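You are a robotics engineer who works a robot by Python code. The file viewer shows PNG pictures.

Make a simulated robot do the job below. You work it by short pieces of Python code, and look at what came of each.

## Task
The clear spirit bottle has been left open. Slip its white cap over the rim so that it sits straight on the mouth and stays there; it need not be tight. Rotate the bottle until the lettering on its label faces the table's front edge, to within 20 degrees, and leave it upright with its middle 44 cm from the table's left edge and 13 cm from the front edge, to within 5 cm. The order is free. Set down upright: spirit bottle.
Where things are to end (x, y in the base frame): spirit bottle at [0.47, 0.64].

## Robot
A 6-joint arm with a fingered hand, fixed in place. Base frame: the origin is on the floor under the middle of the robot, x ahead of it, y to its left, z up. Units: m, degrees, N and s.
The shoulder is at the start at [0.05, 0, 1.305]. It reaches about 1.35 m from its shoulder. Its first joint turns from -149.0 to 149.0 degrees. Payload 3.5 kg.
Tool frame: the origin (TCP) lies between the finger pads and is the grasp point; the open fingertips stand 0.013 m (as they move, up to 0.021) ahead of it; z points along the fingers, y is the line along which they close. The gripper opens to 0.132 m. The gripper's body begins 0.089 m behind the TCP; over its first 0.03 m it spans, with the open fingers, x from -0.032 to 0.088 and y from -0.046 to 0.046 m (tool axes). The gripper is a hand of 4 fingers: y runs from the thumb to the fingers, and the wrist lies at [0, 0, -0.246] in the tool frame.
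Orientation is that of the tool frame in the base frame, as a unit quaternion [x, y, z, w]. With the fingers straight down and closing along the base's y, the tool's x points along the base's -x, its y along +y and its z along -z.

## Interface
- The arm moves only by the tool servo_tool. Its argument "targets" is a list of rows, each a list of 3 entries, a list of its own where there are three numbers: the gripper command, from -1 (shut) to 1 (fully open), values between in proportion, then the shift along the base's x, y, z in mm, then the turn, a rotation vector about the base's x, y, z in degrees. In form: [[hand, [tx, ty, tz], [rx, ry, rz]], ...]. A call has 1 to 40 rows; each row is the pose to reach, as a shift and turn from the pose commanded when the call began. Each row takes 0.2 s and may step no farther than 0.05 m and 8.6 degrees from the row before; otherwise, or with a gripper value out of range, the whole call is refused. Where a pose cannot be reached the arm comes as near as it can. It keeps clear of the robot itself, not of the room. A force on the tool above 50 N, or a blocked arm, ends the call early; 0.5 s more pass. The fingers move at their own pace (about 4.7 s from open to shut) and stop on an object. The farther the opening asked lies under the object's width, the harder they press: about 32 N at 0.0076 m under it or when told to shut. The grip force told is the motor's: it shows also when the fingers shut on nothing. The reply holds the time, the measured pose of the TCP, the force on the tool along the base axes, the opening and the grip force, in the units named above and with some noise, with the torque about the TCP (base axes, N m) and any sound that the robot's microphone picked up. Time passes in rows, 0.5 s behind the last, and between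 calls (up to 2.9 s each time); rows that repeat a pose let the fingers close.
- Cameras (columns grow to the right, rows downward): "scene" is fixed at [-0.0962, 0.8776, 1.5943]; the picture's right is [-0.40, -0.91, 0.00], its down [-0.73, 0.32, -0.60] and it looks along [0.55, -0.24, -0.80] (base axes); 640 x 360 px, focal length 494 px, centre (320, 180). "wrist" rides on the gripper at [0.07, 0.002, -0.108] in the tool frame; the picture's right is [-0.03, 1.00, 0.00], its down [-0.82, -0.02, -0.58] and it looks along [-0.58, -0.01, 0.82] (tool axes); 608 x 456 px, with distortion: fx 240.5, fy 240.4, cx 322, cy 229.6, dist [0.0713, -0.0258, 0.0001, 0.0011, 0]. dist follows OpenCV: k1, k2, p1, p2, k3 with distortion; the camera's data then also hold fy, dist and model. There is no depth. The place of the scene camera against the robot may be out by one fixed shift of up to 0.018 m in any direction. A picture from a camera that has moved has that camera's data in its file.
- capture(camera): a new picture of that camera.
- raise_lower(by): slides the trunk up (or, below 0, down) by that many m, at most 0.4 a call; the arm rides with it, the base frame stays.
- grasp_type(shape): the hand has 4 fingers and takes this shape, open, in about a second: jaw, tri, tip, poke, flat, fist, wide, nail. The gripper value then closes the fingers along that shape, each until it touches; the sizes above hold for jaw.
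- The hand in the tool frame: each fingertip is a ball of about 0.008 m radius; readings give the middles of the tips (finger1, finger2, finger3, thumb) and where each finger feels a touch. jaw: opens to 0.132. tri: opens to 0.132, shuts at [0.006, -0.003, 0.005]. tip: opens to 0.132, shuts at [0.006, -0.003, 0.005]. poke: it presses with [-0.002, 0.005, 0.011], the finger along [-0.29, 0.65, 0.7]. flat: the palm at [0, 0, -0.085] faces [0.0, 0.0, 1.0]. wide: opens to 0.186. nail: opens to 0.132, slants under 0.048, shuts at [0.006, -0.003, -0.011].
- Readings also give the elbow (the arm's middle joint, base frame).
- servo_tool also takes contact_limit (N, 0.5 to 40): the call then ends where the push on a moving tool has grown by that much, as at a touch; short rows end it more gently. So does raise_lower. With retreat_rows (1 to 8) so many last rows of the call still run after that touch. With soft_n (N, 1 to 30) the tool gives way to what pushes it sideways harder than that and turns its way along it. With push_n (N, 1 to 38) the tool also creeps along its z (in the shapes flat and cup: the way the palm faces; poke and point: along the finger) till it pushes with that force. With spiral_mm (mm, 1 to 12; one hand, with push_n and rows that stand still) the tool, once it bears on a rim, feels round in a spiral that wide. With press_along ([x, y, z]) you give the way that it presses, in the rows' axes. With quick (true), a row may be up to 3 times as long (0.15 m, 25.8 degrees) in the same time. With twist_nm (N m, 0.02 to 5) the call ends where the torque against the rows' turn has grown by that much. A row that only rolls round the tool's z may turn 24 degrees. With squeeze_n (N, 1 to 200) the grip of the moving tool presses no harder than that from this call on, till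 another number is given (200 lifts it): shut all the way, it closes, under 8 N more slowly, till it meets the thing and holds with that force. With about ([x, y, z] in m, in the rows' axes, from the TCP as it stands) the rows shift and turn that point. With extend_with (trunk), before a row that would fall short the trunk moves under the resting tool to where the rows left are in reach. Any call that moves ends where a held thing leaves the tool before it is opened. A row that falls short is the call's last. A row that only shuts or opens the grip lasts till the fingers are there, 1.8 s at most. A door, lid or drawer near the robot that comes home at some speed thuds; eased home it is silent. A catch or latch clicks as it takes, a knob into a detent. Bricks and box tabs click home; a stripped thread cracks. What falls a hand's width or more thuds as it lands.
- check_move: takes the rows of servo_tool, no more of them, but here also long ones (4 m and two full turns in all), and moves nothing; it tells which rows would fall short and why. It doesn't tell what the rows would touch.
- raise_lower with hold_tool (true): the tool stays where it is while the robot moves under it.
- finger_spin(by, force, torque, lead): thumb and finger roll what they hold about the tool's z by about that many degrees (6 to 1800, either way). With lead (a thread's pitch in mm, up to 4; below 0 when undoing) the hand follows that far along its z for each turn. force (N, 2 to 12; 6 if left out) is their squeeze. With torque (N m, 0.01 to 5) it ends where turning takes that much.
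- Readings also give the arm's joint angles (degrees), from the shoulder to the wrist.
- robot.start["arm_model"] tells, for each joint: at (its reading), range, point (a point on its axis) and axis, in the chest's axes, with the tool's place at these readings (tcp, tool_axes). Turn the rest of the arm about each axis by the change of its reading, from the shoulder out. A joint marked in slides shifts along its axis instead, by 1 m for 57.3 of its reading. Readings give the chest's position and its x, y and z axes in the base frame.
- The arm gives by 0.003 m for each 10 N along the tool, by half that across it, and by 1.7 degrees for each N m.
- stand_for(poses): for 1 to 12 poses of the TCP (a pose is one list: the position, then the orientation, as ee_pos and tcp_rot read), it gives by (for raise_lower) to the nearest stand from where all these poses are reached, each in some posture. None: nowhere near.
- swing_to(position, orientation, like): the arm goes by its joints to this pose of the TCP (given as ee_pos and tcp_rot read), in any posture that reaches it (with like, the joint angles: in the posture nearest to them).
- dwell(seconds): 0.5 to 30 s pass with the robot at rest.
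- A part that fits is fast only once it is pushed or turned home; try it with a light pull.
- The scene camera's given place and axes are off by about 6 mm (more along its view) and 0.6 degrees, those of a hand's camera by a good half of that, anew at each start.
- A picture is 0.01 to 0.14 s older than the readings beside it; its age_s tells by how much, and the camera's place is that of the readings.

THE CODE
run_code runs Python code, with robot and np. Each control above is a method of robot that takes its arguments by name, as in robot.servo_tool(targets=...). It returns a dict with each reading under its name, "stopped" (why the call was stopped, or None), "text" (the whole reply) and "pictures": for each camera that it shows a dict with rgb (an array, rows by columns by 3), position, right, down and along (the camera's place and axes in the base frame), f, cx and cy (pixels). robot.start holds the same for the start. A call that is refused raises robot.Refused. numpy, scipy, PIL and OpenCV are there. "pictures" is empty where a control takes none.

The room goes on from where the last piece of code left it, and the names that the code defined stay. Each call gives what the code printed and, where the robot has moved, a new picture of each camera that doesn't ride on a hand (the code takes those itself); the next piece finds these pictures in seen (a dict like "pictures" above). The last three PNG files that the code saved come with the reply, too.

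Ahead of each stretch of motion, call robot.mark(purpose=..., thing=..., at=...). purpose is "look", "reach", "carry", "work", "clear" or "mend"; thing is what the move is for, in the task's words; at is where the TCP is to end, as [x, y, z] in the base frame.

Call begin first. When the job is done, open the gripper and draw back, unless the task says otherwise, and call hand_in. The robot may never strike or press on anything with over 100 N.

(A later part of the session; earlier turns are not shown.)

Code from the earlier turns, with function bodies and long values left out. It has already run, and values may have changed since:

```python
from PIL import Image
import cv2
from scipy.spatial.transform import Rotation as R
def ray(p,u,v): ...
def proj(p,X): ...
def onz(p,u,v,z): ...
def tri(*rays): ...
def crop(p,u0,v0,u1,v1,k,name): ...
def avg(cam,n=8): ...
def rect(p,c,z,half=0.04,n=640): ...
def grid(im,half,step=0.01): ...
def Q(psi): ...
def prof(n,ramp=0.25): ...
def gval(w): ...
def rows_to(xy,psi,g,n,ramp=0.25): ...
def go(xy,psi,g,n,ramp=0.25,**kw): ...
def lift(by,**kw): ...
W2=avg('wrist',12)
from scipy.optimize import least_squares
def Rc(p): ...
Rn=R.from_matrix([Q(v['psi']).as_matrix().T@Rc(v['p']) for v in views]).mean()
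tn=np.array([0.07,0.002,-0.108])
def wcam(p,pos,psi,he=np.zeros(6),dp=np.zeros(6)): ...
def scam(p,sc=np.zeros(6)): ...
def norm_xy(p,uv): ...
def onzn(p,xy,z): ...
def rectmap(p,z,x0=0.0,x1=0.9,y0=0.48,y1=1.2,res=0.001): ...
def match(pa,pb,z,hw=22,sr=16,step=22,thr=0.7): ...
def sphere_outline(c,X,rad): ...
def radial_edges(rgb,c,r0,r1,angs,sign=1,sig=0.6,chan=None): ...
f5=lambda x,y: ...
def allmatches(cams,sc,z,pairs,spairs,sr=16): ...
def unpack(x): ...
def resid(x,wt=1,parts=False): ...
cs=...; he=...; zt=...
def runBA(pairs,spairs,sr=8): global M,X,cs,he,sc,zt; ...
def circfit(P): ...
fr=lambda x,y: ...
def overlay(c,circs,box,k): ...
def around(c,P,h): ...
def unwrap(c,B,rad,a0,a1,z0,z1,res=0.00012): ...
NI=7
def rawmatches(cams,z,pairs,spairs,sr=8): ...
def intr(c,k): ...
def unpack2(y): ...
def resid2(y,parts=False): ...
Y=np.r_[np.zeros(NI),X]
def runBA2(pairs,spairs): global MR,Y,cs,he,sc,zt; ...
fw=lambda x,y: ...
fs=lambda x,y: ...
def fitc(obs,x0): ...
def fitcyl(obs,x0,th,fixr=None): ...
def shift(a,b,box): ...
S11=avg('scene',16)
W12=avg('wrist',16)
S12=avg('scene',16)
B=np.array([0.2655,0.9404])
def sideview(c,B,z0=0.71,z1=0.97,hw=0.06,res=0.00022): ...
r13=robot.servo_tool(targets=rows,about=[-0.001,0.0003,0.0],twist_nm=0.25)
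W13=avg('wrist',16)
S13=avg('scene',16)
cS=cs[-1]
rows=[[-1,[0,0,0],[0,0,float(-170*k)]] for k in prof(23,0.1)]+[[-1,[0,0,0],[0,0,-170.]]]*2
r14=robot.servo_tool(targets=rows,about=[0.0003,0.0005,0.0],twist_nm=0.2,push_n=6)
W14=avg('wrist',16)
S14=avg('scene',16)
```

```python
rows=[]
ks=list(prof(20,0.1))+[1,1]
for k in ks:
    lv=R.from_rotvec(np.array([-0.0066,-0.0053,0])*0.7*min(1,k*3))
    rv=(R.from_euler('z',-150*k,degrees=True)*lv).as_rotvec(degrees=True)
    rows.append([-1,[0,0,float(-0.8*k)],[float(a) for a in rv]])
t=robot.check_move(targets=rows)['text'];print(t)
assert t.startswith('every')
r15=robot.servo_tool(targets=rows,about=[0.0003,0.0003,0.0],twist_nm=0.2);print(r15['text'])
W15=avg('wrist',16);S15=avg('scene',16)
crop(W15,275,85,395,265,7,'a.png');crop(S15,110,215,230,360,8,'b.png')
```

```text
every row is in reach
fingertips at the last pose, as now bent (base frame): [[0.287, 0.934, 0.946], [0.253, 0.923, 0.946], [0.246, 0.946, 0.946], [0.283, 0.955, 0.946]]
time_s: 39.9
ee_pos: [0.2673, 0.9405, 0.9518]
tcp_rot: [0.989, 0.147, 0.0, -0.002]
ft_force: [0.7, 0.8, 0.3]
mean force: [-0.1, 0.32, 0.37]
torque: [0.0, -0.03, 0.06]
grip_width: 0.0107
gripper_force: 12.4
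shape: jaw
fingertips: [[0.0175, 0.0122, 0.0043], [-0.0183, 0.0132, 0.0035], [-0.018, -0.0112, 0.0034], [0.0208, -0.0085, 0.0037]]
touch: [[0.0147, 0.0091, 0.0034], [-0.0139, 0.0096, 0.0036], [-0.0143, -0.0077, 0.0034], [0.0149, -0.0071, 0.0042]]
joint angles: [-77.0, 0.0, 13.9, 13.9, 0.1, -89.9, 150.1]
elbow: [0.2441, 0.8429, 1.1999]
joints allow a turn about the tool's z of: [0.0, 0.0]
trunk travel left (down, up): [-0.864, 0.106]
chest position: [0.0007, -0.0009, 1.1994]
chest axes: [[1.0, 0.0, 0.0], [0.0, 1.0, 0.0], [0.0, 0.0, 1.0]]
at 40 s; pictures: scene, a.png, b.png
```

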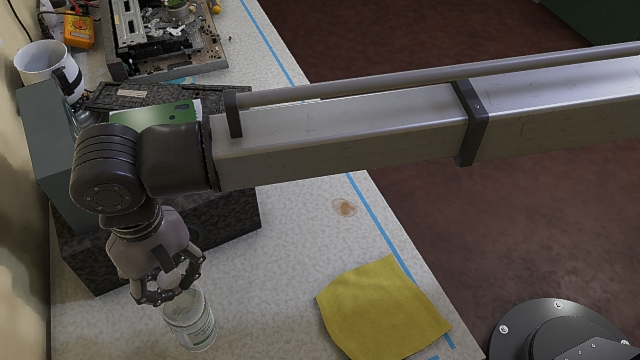

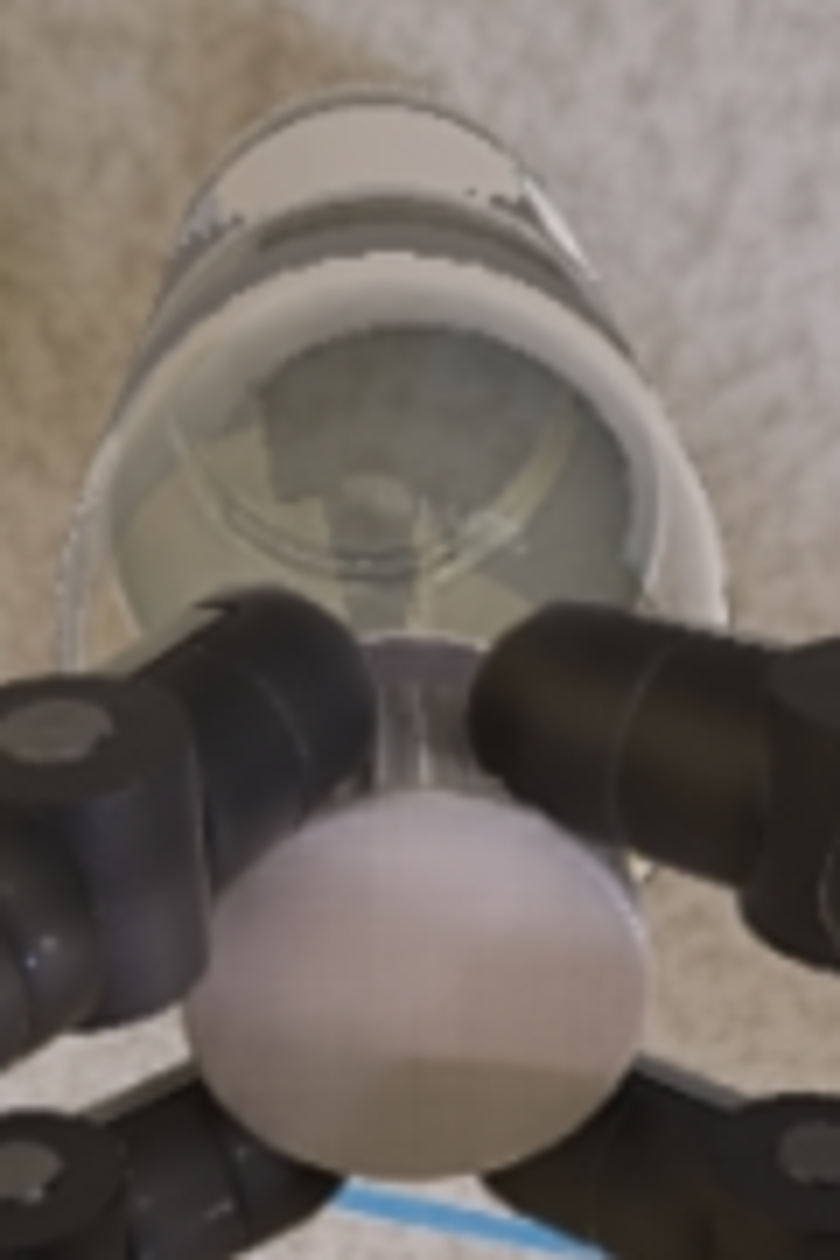

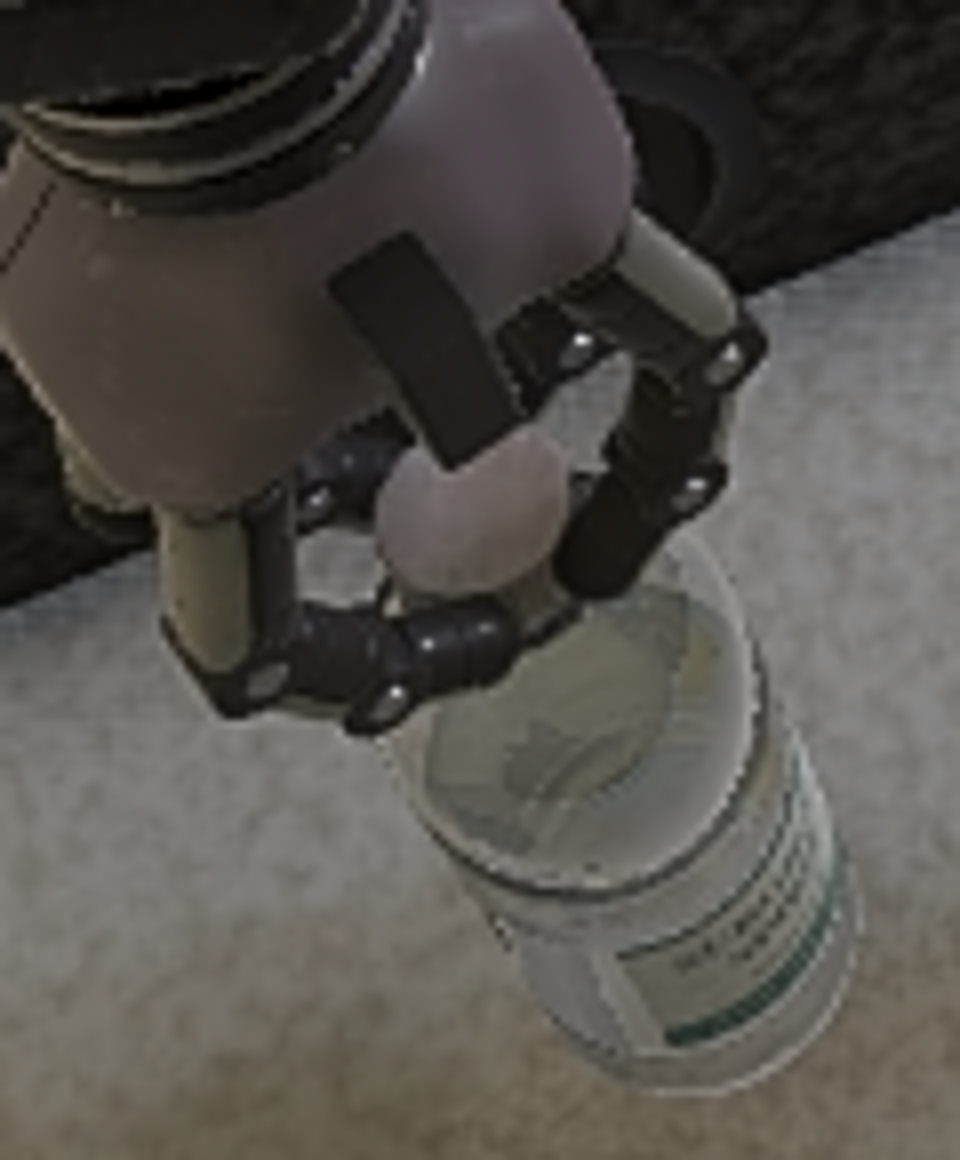

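```python
S15=avg('scene',24)
cS=cs[-1];k_in=Y[:NI]
def camfrom(W,r,pos=None):
    Rt=R.from_matrix(Rc(W)@Rn.as_matrix().T)
    M=(Rt*R.from_rotvec(he[3:])*Rn).as_matrix()
    p=np.array(r['ee_pos']) if pos is None else np.array(pos)
    q=dict(W);q['position']=p+Rt.apply(tn+he[:3]);q['right'],q['down'],q['along']=M.T
    return intr(q,k_in[:4])
c15=camfrom(W15,r15)
u1=unwrap(dict(cS,rgb=S15['rgb']),(0.2658,0.9398),0.0325,130,290,0.75,0.84,0.0001)
u2=unwrap(c15,(0.2658,0.9398),0.0325,-80,80,0.75,0.84,0.0001)
n=min(u1.shape[1],u2.shape[1])
Image.fromarray(np.hstack([u1[:,:n],u2[:,:n]])).save('a.png')
def capz(S,angs,c0):
    e=radial_edges(S['rgb'],c0,9,15,angs,-1,chan=S['rgb'][...,0].astype(float))
    f=lambda x:np.linalg.norm(onzn(cS,norm_xy(cS,e),x[0])[:,:2]-[0.2655,x[1]],axis=1)-0.0172
    x=least_squares(f,[0.955,0.94],loss='cauchy',f_scale=0.0003,x_scale=0.001,gtol=1e-15).x
    return x,np.median(abs(f(x))).round(5)
for nm,S,an in [('11',S11,np.arange(65,250,8)),('12',S12,np.arange(65,250,8)),('14',S14,np.arange(60,330,8)),('15',S15,np.r_[np.arange(-40,215,8)])]:
    print(nm,capz(S,an,fs(474,510)))
```

```text
11 (array([0.9566, 0.9399]), np.float64(0.00032))
12 (array([0.9571, 0.9394]), np.float64(0.00023))
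14 (array([0.9549, 0.9399]), np.float64(0.00015))
15 (array([0.9565, 0.9389]), np.float64(0.00023))
at 40 s; pictures: a.png
```

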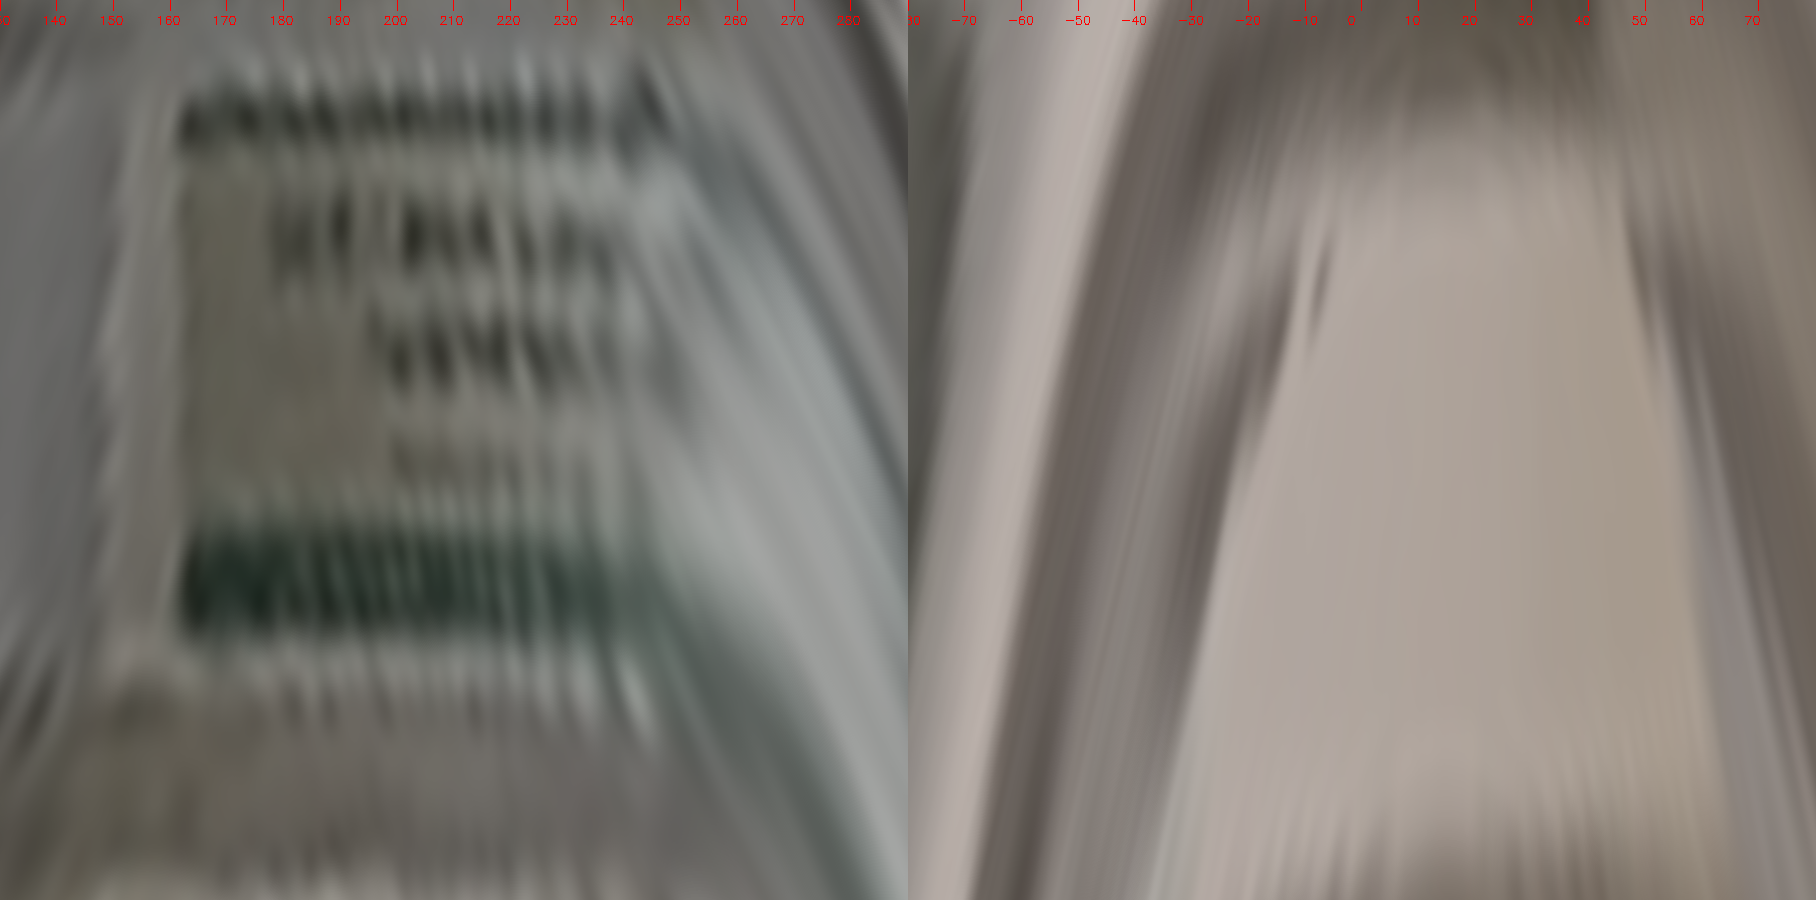

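```python
def z_(q,box,k,gain=1.0,off=0):
    u0,v0,u1,v1=box
    return cv2.resize(np.clip((q['rgb'][v0:v1,u0:u1].astype(float)-off)*gain,0,255).astype(np.uint8),None,fx=k,fy=k,interpolation=cv2.INTER_CUBIC)
bx=(290,92,372,142)
Image.fromarray(np.vstack([np.hstack([z_(W15,bx,11,1.6,60),z_(W14,bx,11,1.6,60)]),np.hstack([z_(W12,bx,11,1.6,60),z_(W13,bx,11,1.6,60)])])).save('a.png')
Image.fromarray(z_(S15,(175,300,225,356),18,2.0,30)).save('b.png')
```

```text
at 40 s; pictures: a.png, b.png
```

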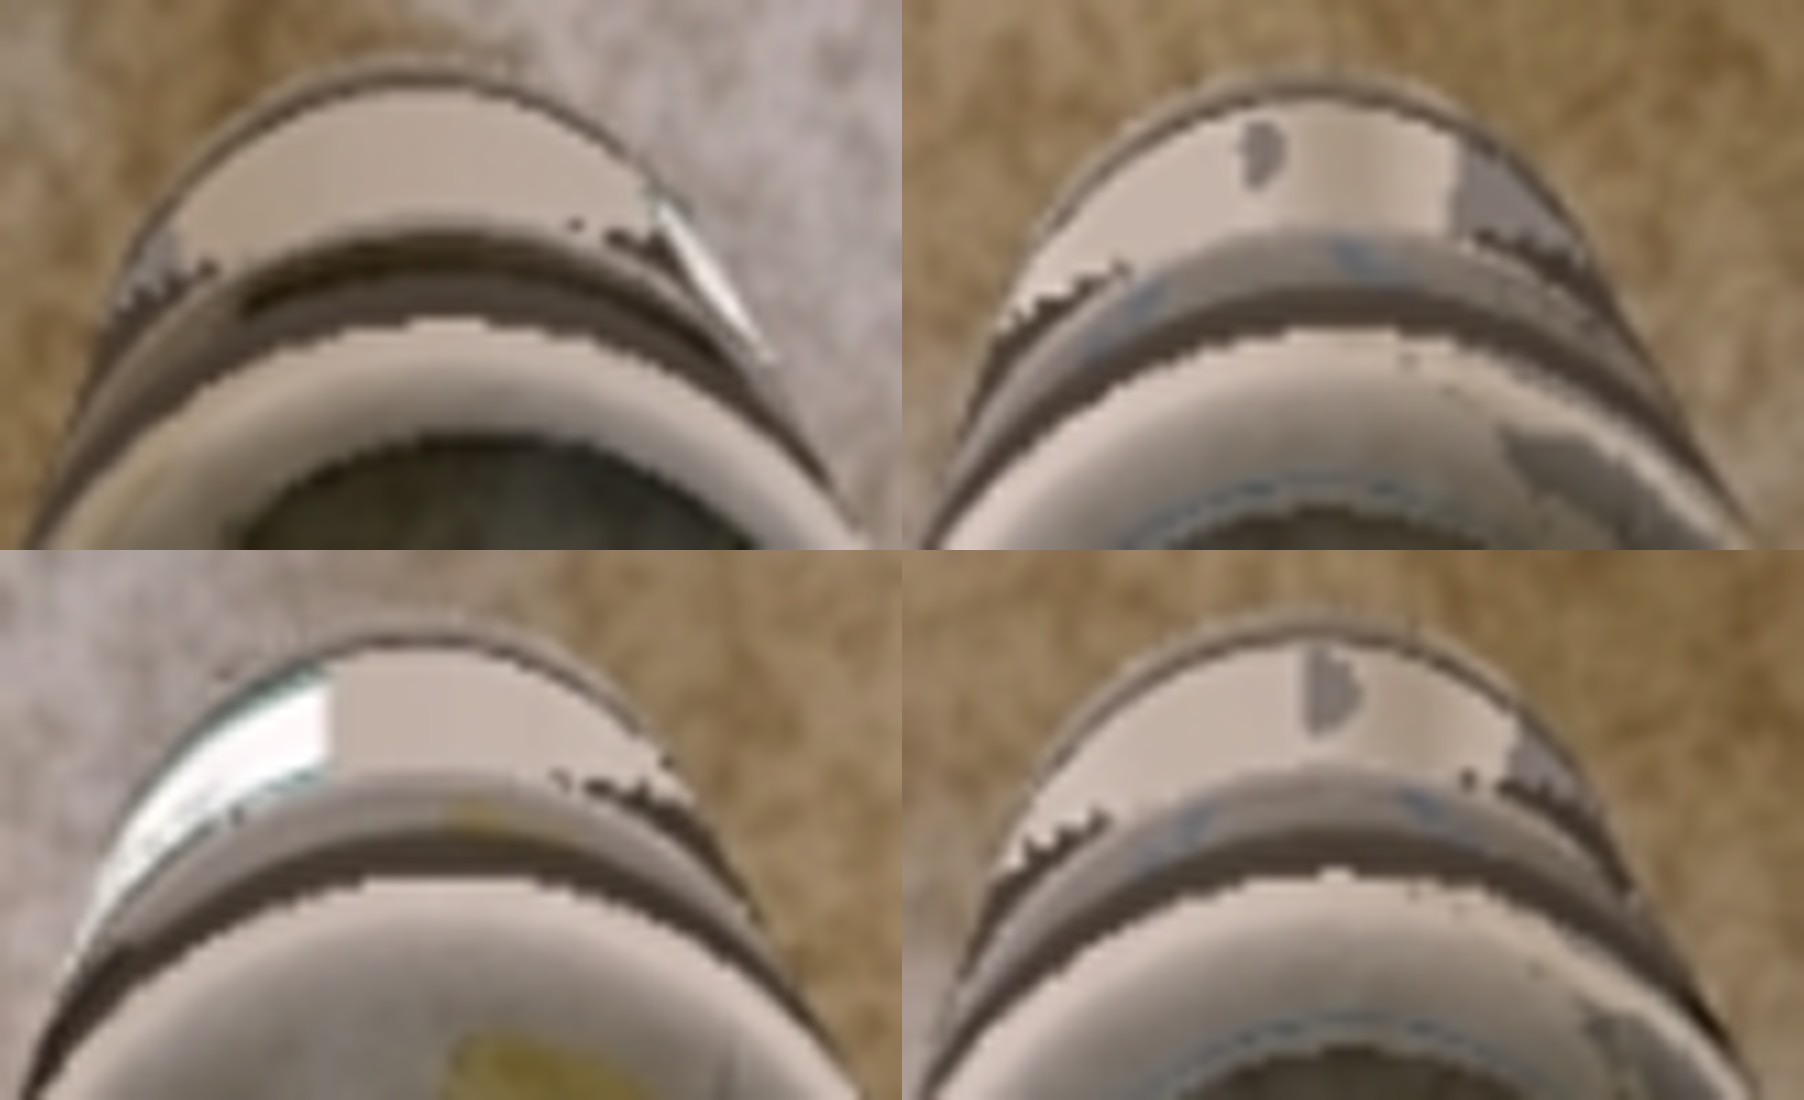

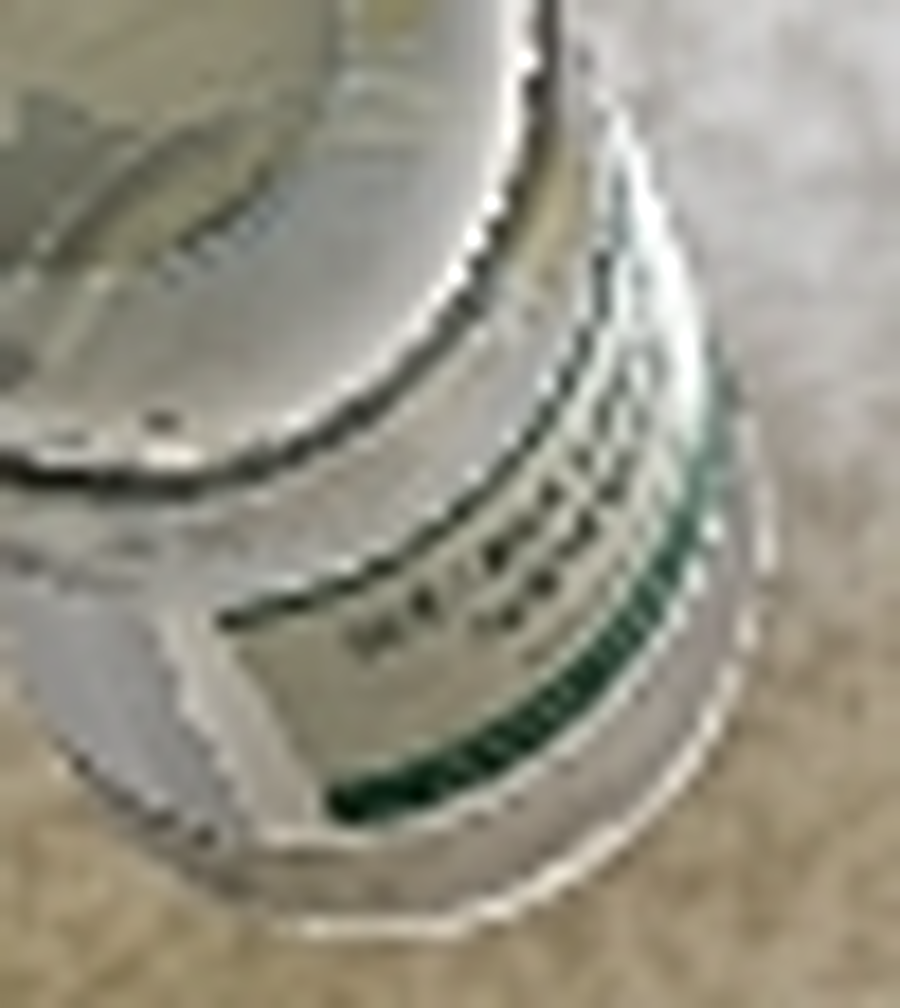

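```python
fz=lambda x,y:(175+x/18-0.5,300+y/18-0.5)
top=np.array([fz(*q) for q in [(230,620),(300,603),(380,567),(450,515),(510,450),(560,380),(598,290),(620,180)]])
band=np.array([fz(*q) for q in [(345,805),(420,785),(500,742),(570,688),(630,615),(680,530),(708,440)]])
def f(x):
    return np.r_[np.linalg.norm(onzn(cS,norm_xy(cS,top),x[3])[:,:2]-x[:2],axis=1)-x[2],np.linalg.norm(onzn(cS,norm_xy(cS,band),x[4])[:,:2]-x[:2],axis=1)-x[2],(x[0]-0.2658)]
o=least_squares(f,[0.2658,0.94,0.032,0.83,0.785],x_scale=0.001,gtol=1e-15);print(o.x,o.fun.round(4))
def st(im): 
    im=im.astype(float);return np.clip((im-40)*1.9,0,255).astype(np.uint8)
u1=st(unwrap(dict(cS,rgb=S15['rgb']),o.x[:2],o.x[2],140,290,0.77,0.84,0.00015))
u2=unwrap(c15,o.x[:2],o.x[2],-70,80,0.77,0.84,0.00015)
u3=unwrap(cs[2],(0.2672,0.9404),0.032,-94,56,0.77,0.84,0.00015)
u4=unwrap(cs[4],(0.2672,0.9404),0.032,-94,56,0.77,0.84,0.00015)
Image.fromarray(np.vstack([np.hstack([u1,u2]),np.hstack([u3,u4])])).save('a.png')
```

```text
[0.2658 0.941  0.0361 0.8368 0.7906] [-0.0001  0.0002  0.0004  0.0001 -0.0002 -0.0002 -0.0003  0.     -0.0003
  0.     -0.      0.0001 -0.0001  0.0001  0.0003 -0.    ]
Traceback (most recent call last):
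  File "code33", line 14, in <module>
    Image.fromarray(np.vstack([np.hstack([u1,u2]),np.hstack([u3,u4])])).save('a.png')
                    ~~~~~~~~~^^^^^^^^^^^^^^^^^^^^^^^^^^^^^^^^^^^^^^^^^
ValueError: all the input array dimensions except for the concatenation axis must match exactly, but along dimension 1, the array at index 0 has size 1260 and the array at index 1 has size 1118
at 40 s; pictures: none, as the robot has not moved
```

```python
rr=0.034
def f(x):
    return np.r_[np.linalg.norm(onzn(cS,norm_xy(cS,top),x[2])[:,:2]-x[:2],axis=1)-rr,np.linalg.norm(onzn(cS,norm_xy(cS,band),x[3])[:,:2]-x[:2],axis=1)-rr,(x[0]-0.2658)]
o=least_squares(f,[0.2658,0.94,0.83,0.785],x_scale=0.001,gtol=1e-15);print(o.x,o.fun.round(4))
u1=st(unwrap(dict(cS,rgb=S15['rgb']),o.x[:2],rr,140,290,0.77,0.84,0.00013))
u2=unwrap(c15,o.x[:2],rr,-70,80,0.77,0.84,0.00013)
u3=unwrap(cs[2],(0.266,0.9404),rr,-94,56,0.77,0.84,0.00013)
u4=unwrap(cs[4],(0.266,0.9404),rr,-94,56,0.77,0.84,0.00013)
Image.fromarray(np.vstack([np.hstack([u1,u2]),np.hstack([u3,u4])])).save('a.png')
Image.fromarray(z_(W2,(372,350,437,425),14)).rotate(180).save('b.png')
```

```text
[0.2658 0.9402 0.8325 0.786 ] [ 0.0003  0.0003  0.0003 -0.0001 -0.0005 -0.0004 -0.0003  0.0006  0.0001
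  0.0001 -0.0001 -0.0001 -0.0003  0.0001  0.0006 -0.    ]
at 40 s; pictures: a.png, b.png
```

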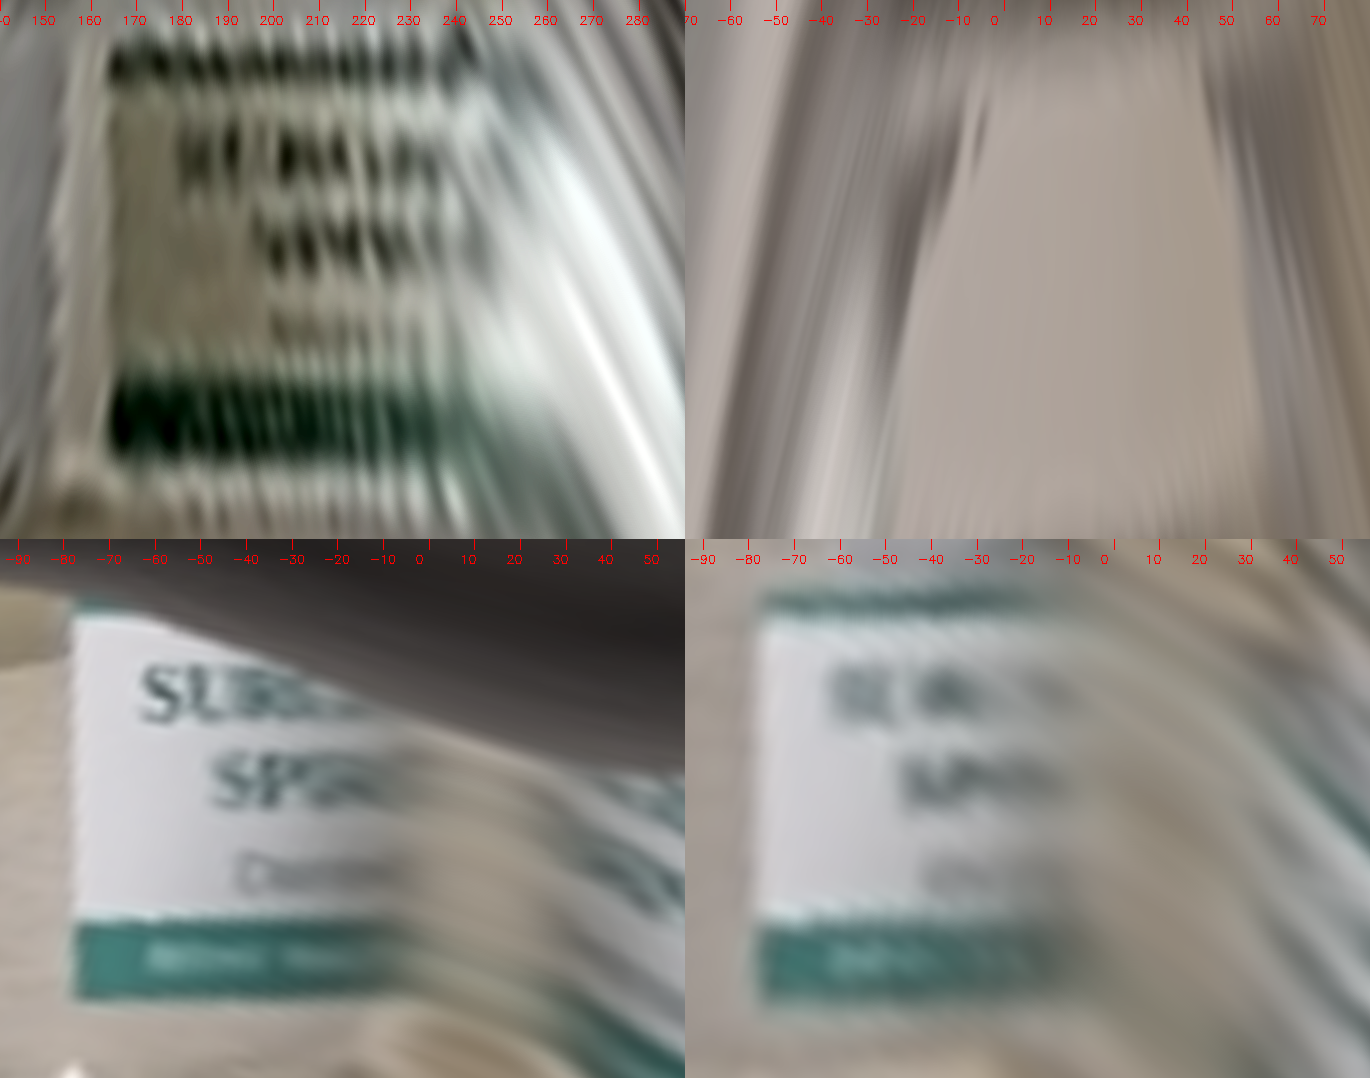

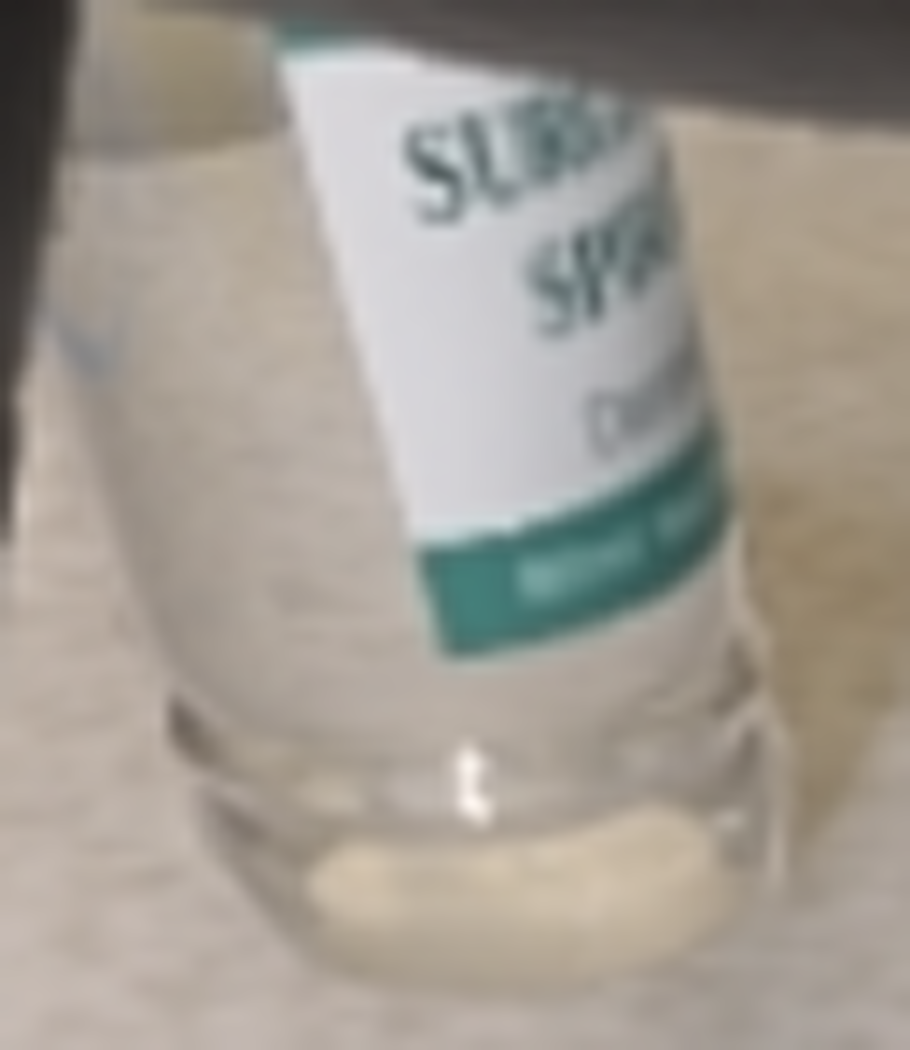

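```python
for dz in [0,0.5,1.0,1.5,2.0]:
    print(dz,robot.check_move(targets=[[-1,[0,0,dz],[0,0,0]],[-1,[200,-300,dz],[0,0,38]]])['text'].split('\n')[0])
robot.mark(purpose='reach',thing='spirit bottle',at=[0.266,0.940,0.882])
g=gval(0.088)
r16=robot.servo_tool(targets=[[g,[0,0,0],[0,0,0]],[g,[-0.7,0,0.8],[0,0,0]],[g,[-0.7,0,0.8],[0,0,0]]]);print(r16['text'])
W16=avg('wrist',16);S16=avg('scene',16)
crop(W16,255,85,415,285,6,'a.png');crop(S16,110,215,230,360,8,'b.png')
```

```text
0 would fall short: row 2 (row 2: the arm can't take that pose from this posture; short by 0.282 m and 29.0 degrees; no clear posture reaches the last pose from here; with extend_with the robot looks for a place from which the rows are in reach)
0.5 every row is in reach
1.0 every row is in reach
1.5 every row is in reach
2.0 every row is in reach
time_s: 41.4
ee_pos: [0.2668, 0.941, 0.9527]
tcp_rot: [0.989, 0.146, -0.001, -0.001]
ft_force: [0.5, -0.9, 0.0]
torque: [0.03, 0.01, 0.01]
grip_width: 0.0869
gripper_force: 0.1
shape: jaw
fingertips: [[0.0174, 0.0514, 0.005], [-0.0184, 0.0519, 0.0048], [-0.0176, -0.0518, 0.0062], [0.0188, -0.0526, 0.006]]
joint angles: [-77.0, 0.0, 14.0, 13.9, 0.2, -89.9, 150.2]
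elbow: [0.2493, 0.8442, 1.1972]
joints allow a turn about the tool's z of: [0.0, 0.0]
trunk travel left (down, up): [-0.864, 0.106]
chest position: [0.0007, -0.0009, 1.1994]
chest axes: [[1.0, 0.0, 0.0], [0.0, 1.0, 0.0], [0.0, 0.0, 1.0]]
at 41 s; pictures: scene, a.png, b.png
```

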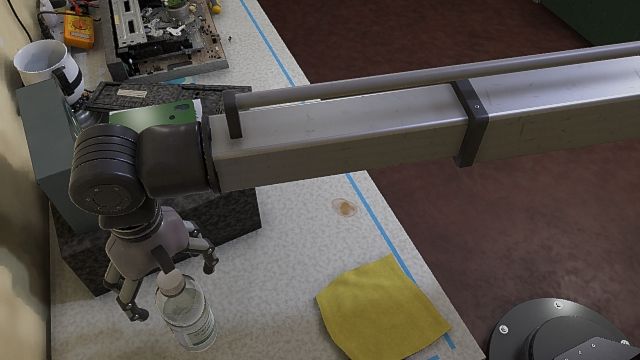

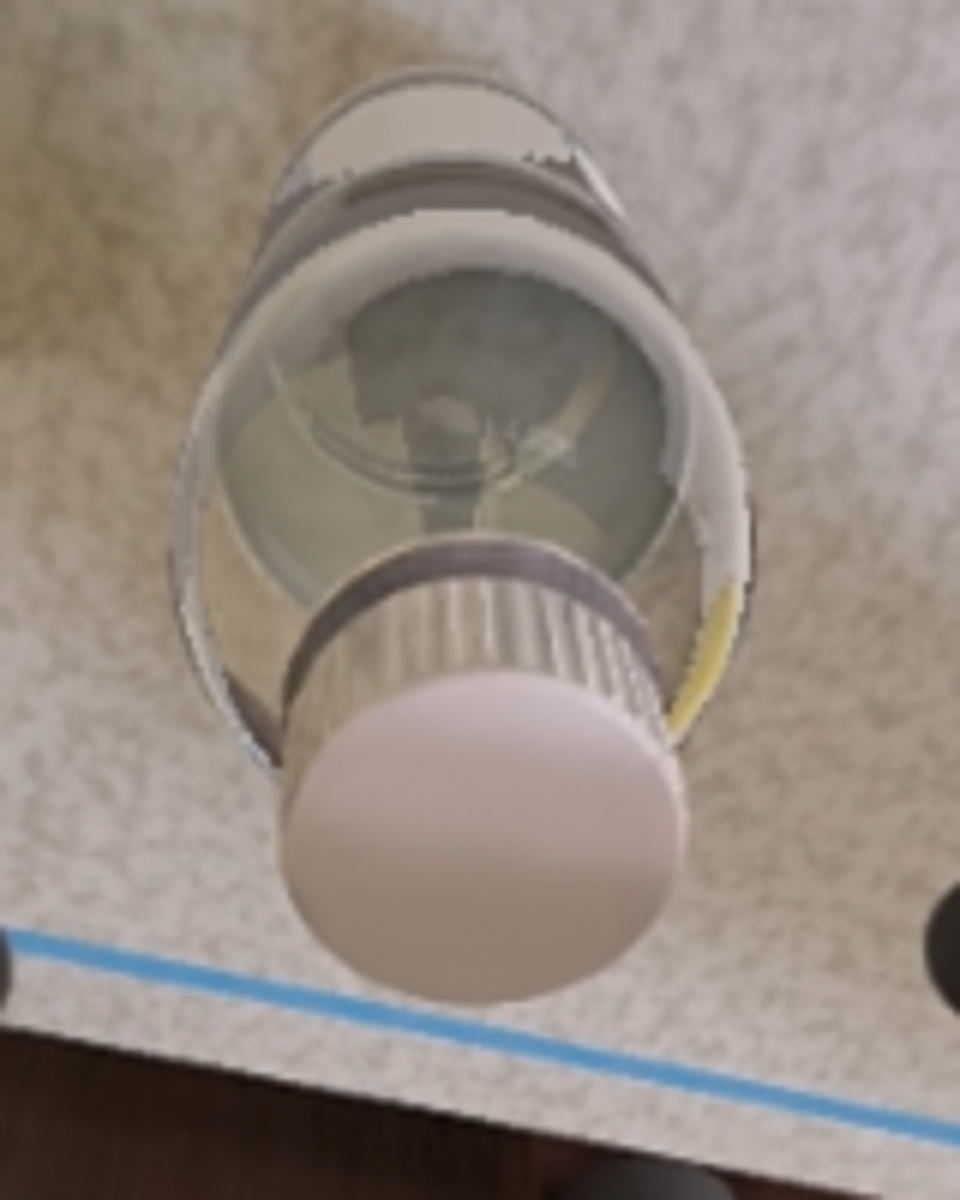

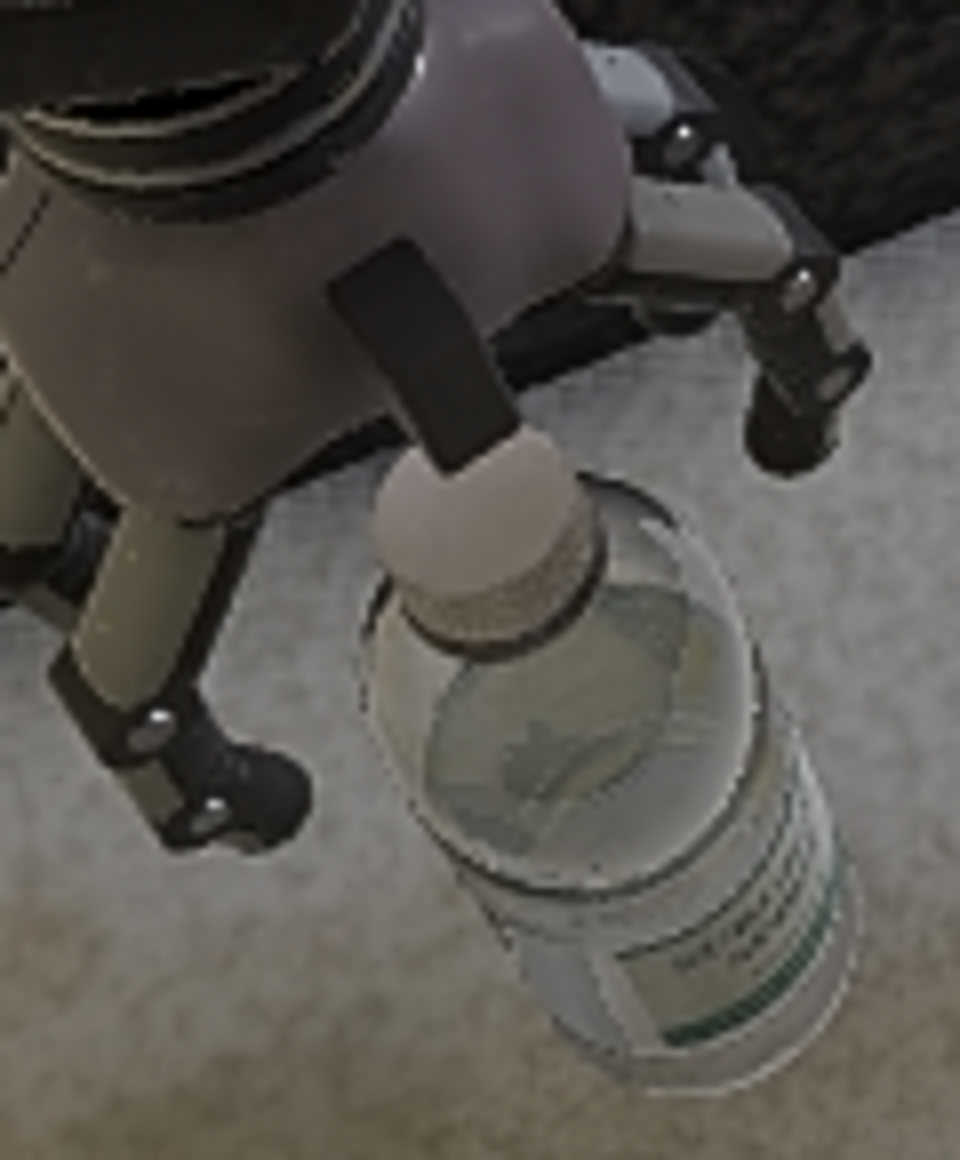

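```python
r17=lift(-0.069,contact_limit=5)
W17=avg('wrist',16)
crop(W17,215,85,455,385,4,'a.png')
if r17['stopped'] is None:
    r18=robot.servo_tool(targets=[[-1,[0,0,0],[0,0,0]]]*2,squeeze_n=22);print(r18['text'])
    W18=avg('wrist',16);S18=avg('scene',12)
    crop(W18,215,85,455,385,4,'b.png')
    for dz in [-1,-0.5,0,0.5,1.0,1.5]:
        print(dz,robot.check_move(targets=[[-1,[0,0,dz],[0,0,0]],[-1,[200,-300,dz],[0,0,38]]])['text'].split('\n')[0])
```

```text
time_s: 46.1
ee_pos: [0.2647, 0.9407, 0.8841]
tcp_rot: [0.989, 0.146, -0.001, -0.001]
ft_force: [-0.7, 0.8, -0.5]
torque: [0.0, -0.02, -0.03]
grip_width: 0.0869
gripper_force: 0.1
shape: jaw
fingertips: [[0.0174, 0.0514, 0.005], [-0.0184, 0.0519, 0.0048], [-0.0176, -0.0518, 0.0062], [0.0188, -0.0526, 0.006]]
joint angles: [-77.1, 0.0, 13.9, 13.8, 0.2, -89.9, 150.2]
elbow: [0.2442, 0.8461, 1.1291]
trunk travel left (down, up): [-0.795, 0.175]
chest position: [0.0002, 0.0008, 1.1303]
chest axes: [[1.0, 0.0, 0.0], [0.0, 1.0, 0.0], [0.0, 0.0, 1.0]]
time_s: 48.4
ee_pos: [0.2648, 0.9409, 0.8838]
tcp_rot: [0.989, 0.147, -0.002, -0.001]
ft_force: [0.4, -0.5, 0.1]
mean force: [0.06, -0.14, -0.07]
torque: [-0.01, 0.04, 0.03]
grip_width: 0.0527
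gripper_force: 21.7
shape: jaw
fingertips: [[0.018, 0.0344, 0.0044], [-0.018, 0.0321, 0.006], [-0.0182, -0.0331, 0.0048], [0.0187, -0.0348, 0.0046]]
touch: [[0.0168, 0.0303, 0.0046], [-0.0162, 0.0278, 0.005], [-0.0147, -0.0288, 0.0047], [0.016, -0.0307, 0.0049]]
joint angles: [-77.1, 0.0, 13.9, 13.8, 0.2, -89.9, 150.2]
elbow: [0.2442, 0.8461, 1.1291]
joints allow a turn about the tool's z of: [20.0, -320.0]
trunk travel left (down, up): [-0.795, 0.175]
chest position: [0.0003, 0.0011, 1.1303]
chest axes: [[1.0, 0.0, -0.0001], [0.0, 1.0, -0.0003], [0.0001, 0.0003, 1.0]]
-1 every row is in reach
-0.5 every row is in reach
0 every row is in reach
0.5 every row is in reach
1.0 every row is in reach
1.5 every row is in reach
at 48 s; pictures: scene, a.png, b.png
```

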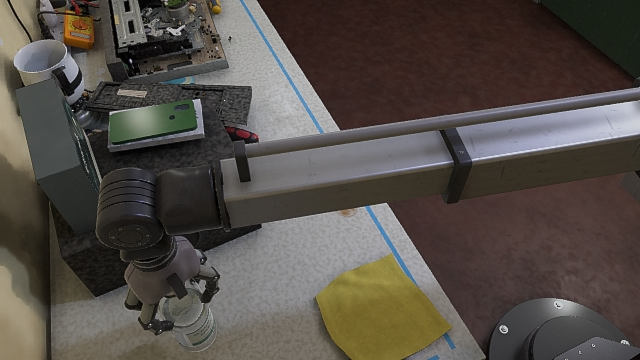

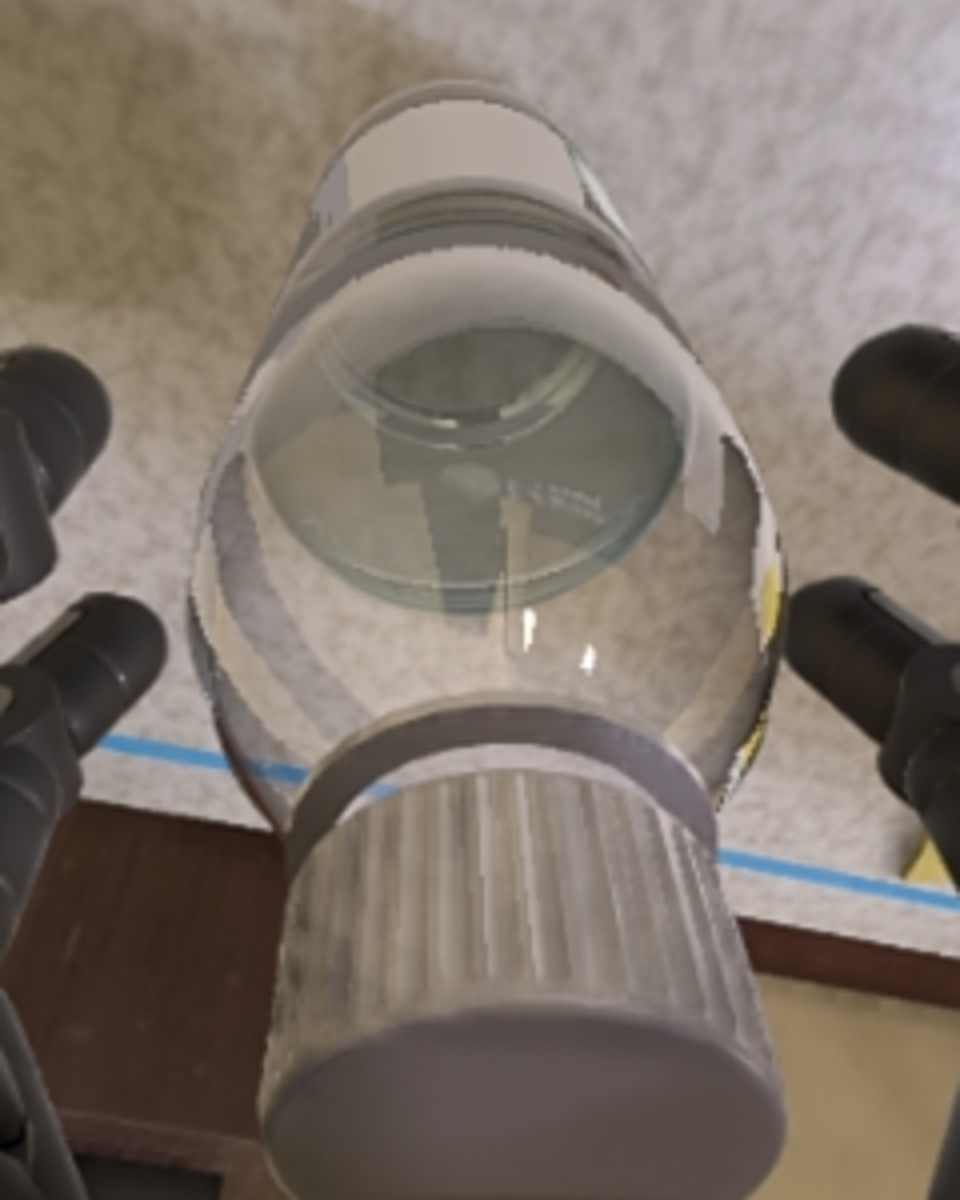

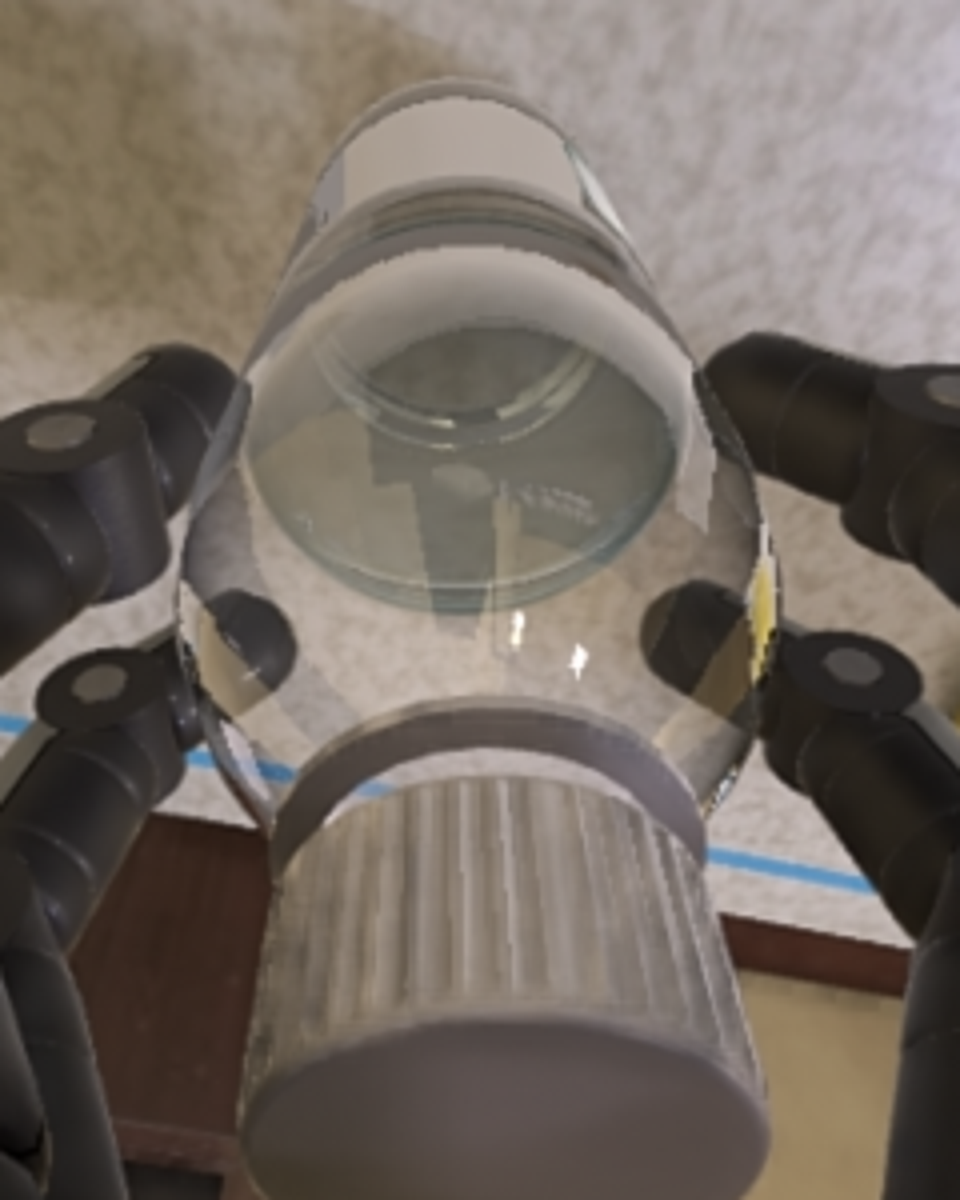

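```python
robot.mark(purpose='carry',thing='spirit bottle',at=[0.47,0.64,0.884])
r19=lift(0.04)
W19=avg('wrist',12);S19=avg('scene',16)
crop(W19,215,85,455,385,4,'a.png');crop(S19,110,215,230,360,8,'b.png')
c17=camfrom(W17,r17)
f4=lambda x,y:(215+x/4-0.5,85+y/4-0.5)
ringp=np.array([f4(*q) for q in [(510,703),(420,716),(350,757),(300,822),(600,712),(665,748),(705,800)]])
capb=np.array([f4(*q) for q in [(510,771),(420,785),(350,822),(305,865),(600,778),(670,808),(712,845)]])
capt=np.array([f4(*q) for q in [(510,1000),(420,1012),(330,1045),(275,1090),(620,1005),(720,1040),(775,1090)]])
for nm,e,rad,z0 in [('ring',ringp,0.0182,0.932),('cap bottom',capb,0.0171,0.937),('cap top',capt,0.0171,0.955)]:
    o=least_squares(lambda x:np.linalg.norm(onzn(c17,norm_xy(c17,e),x[2])[:,:2]-x[:2],axis=1)-rad,[0.265,0.94,z0],x_scale=0.001,gtol=1e-15);print(nm,o.x)
    o=least_squares(lambda x:np.linalg.norm(onzn(c17,norm_xy(c17,e),x[0])[:,:2]-[0.2648,0.9395],axis=1)-rad,[z0],x_scale=0.001,gtol=1e-15);print('  on axis',o.x)
```

```text
time_s: 49.5
ee_pos: [0.2667, 0.9409, 0.9234]
tcp_rot: [0.989, 0.146, -0.002, -0.001]
ft_force: [-0.6, -0.3, -3.7]
torque: [-0.01, 0.01, 0.02]
grip_width: 0.0528
gripper_force: 21.9
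shape: jaw
fingertips: [[0.018, 0.0344, 0.0044], [-0.018, 0.0321, 0.006], [-0.0182, -0.0331, 0.0048], [0.0187, -0.0348, 0.0046]]
touch: [[0.0171, 0.0307, 0.0052], [-0.0162, 0.0272, 0.0044], [-0.0149, -0.0286, 0.0051], [0.0151, -0.0308, 0.0049]]
joint angles: [-77.0, 0.0, 13.9, 13.9, 0.2, -89.9, 150.2]
elbow: [0.2454, 0.8441, 1.1688]
trunk travel left (down, up): [-0.835, 0.135]
chest position: [-0.0001, 0.0004, 1.1714]
chest axes: [[1.0, 0.0, -0.0001], [0.0, 1.0, -0.0004], [0.0001, 0.0004, 1.0]]
ring [0.2643 0.9395 0.9298]
  on axis [0.9304]
cap bottom [0.2677 0.9406 0.9394]
  on axis [0.9363]
cap top [0.2657 0.9406 0.9548]
  on axis [0.954]
at 50 s; pictures: scene, a.png, b.png
```

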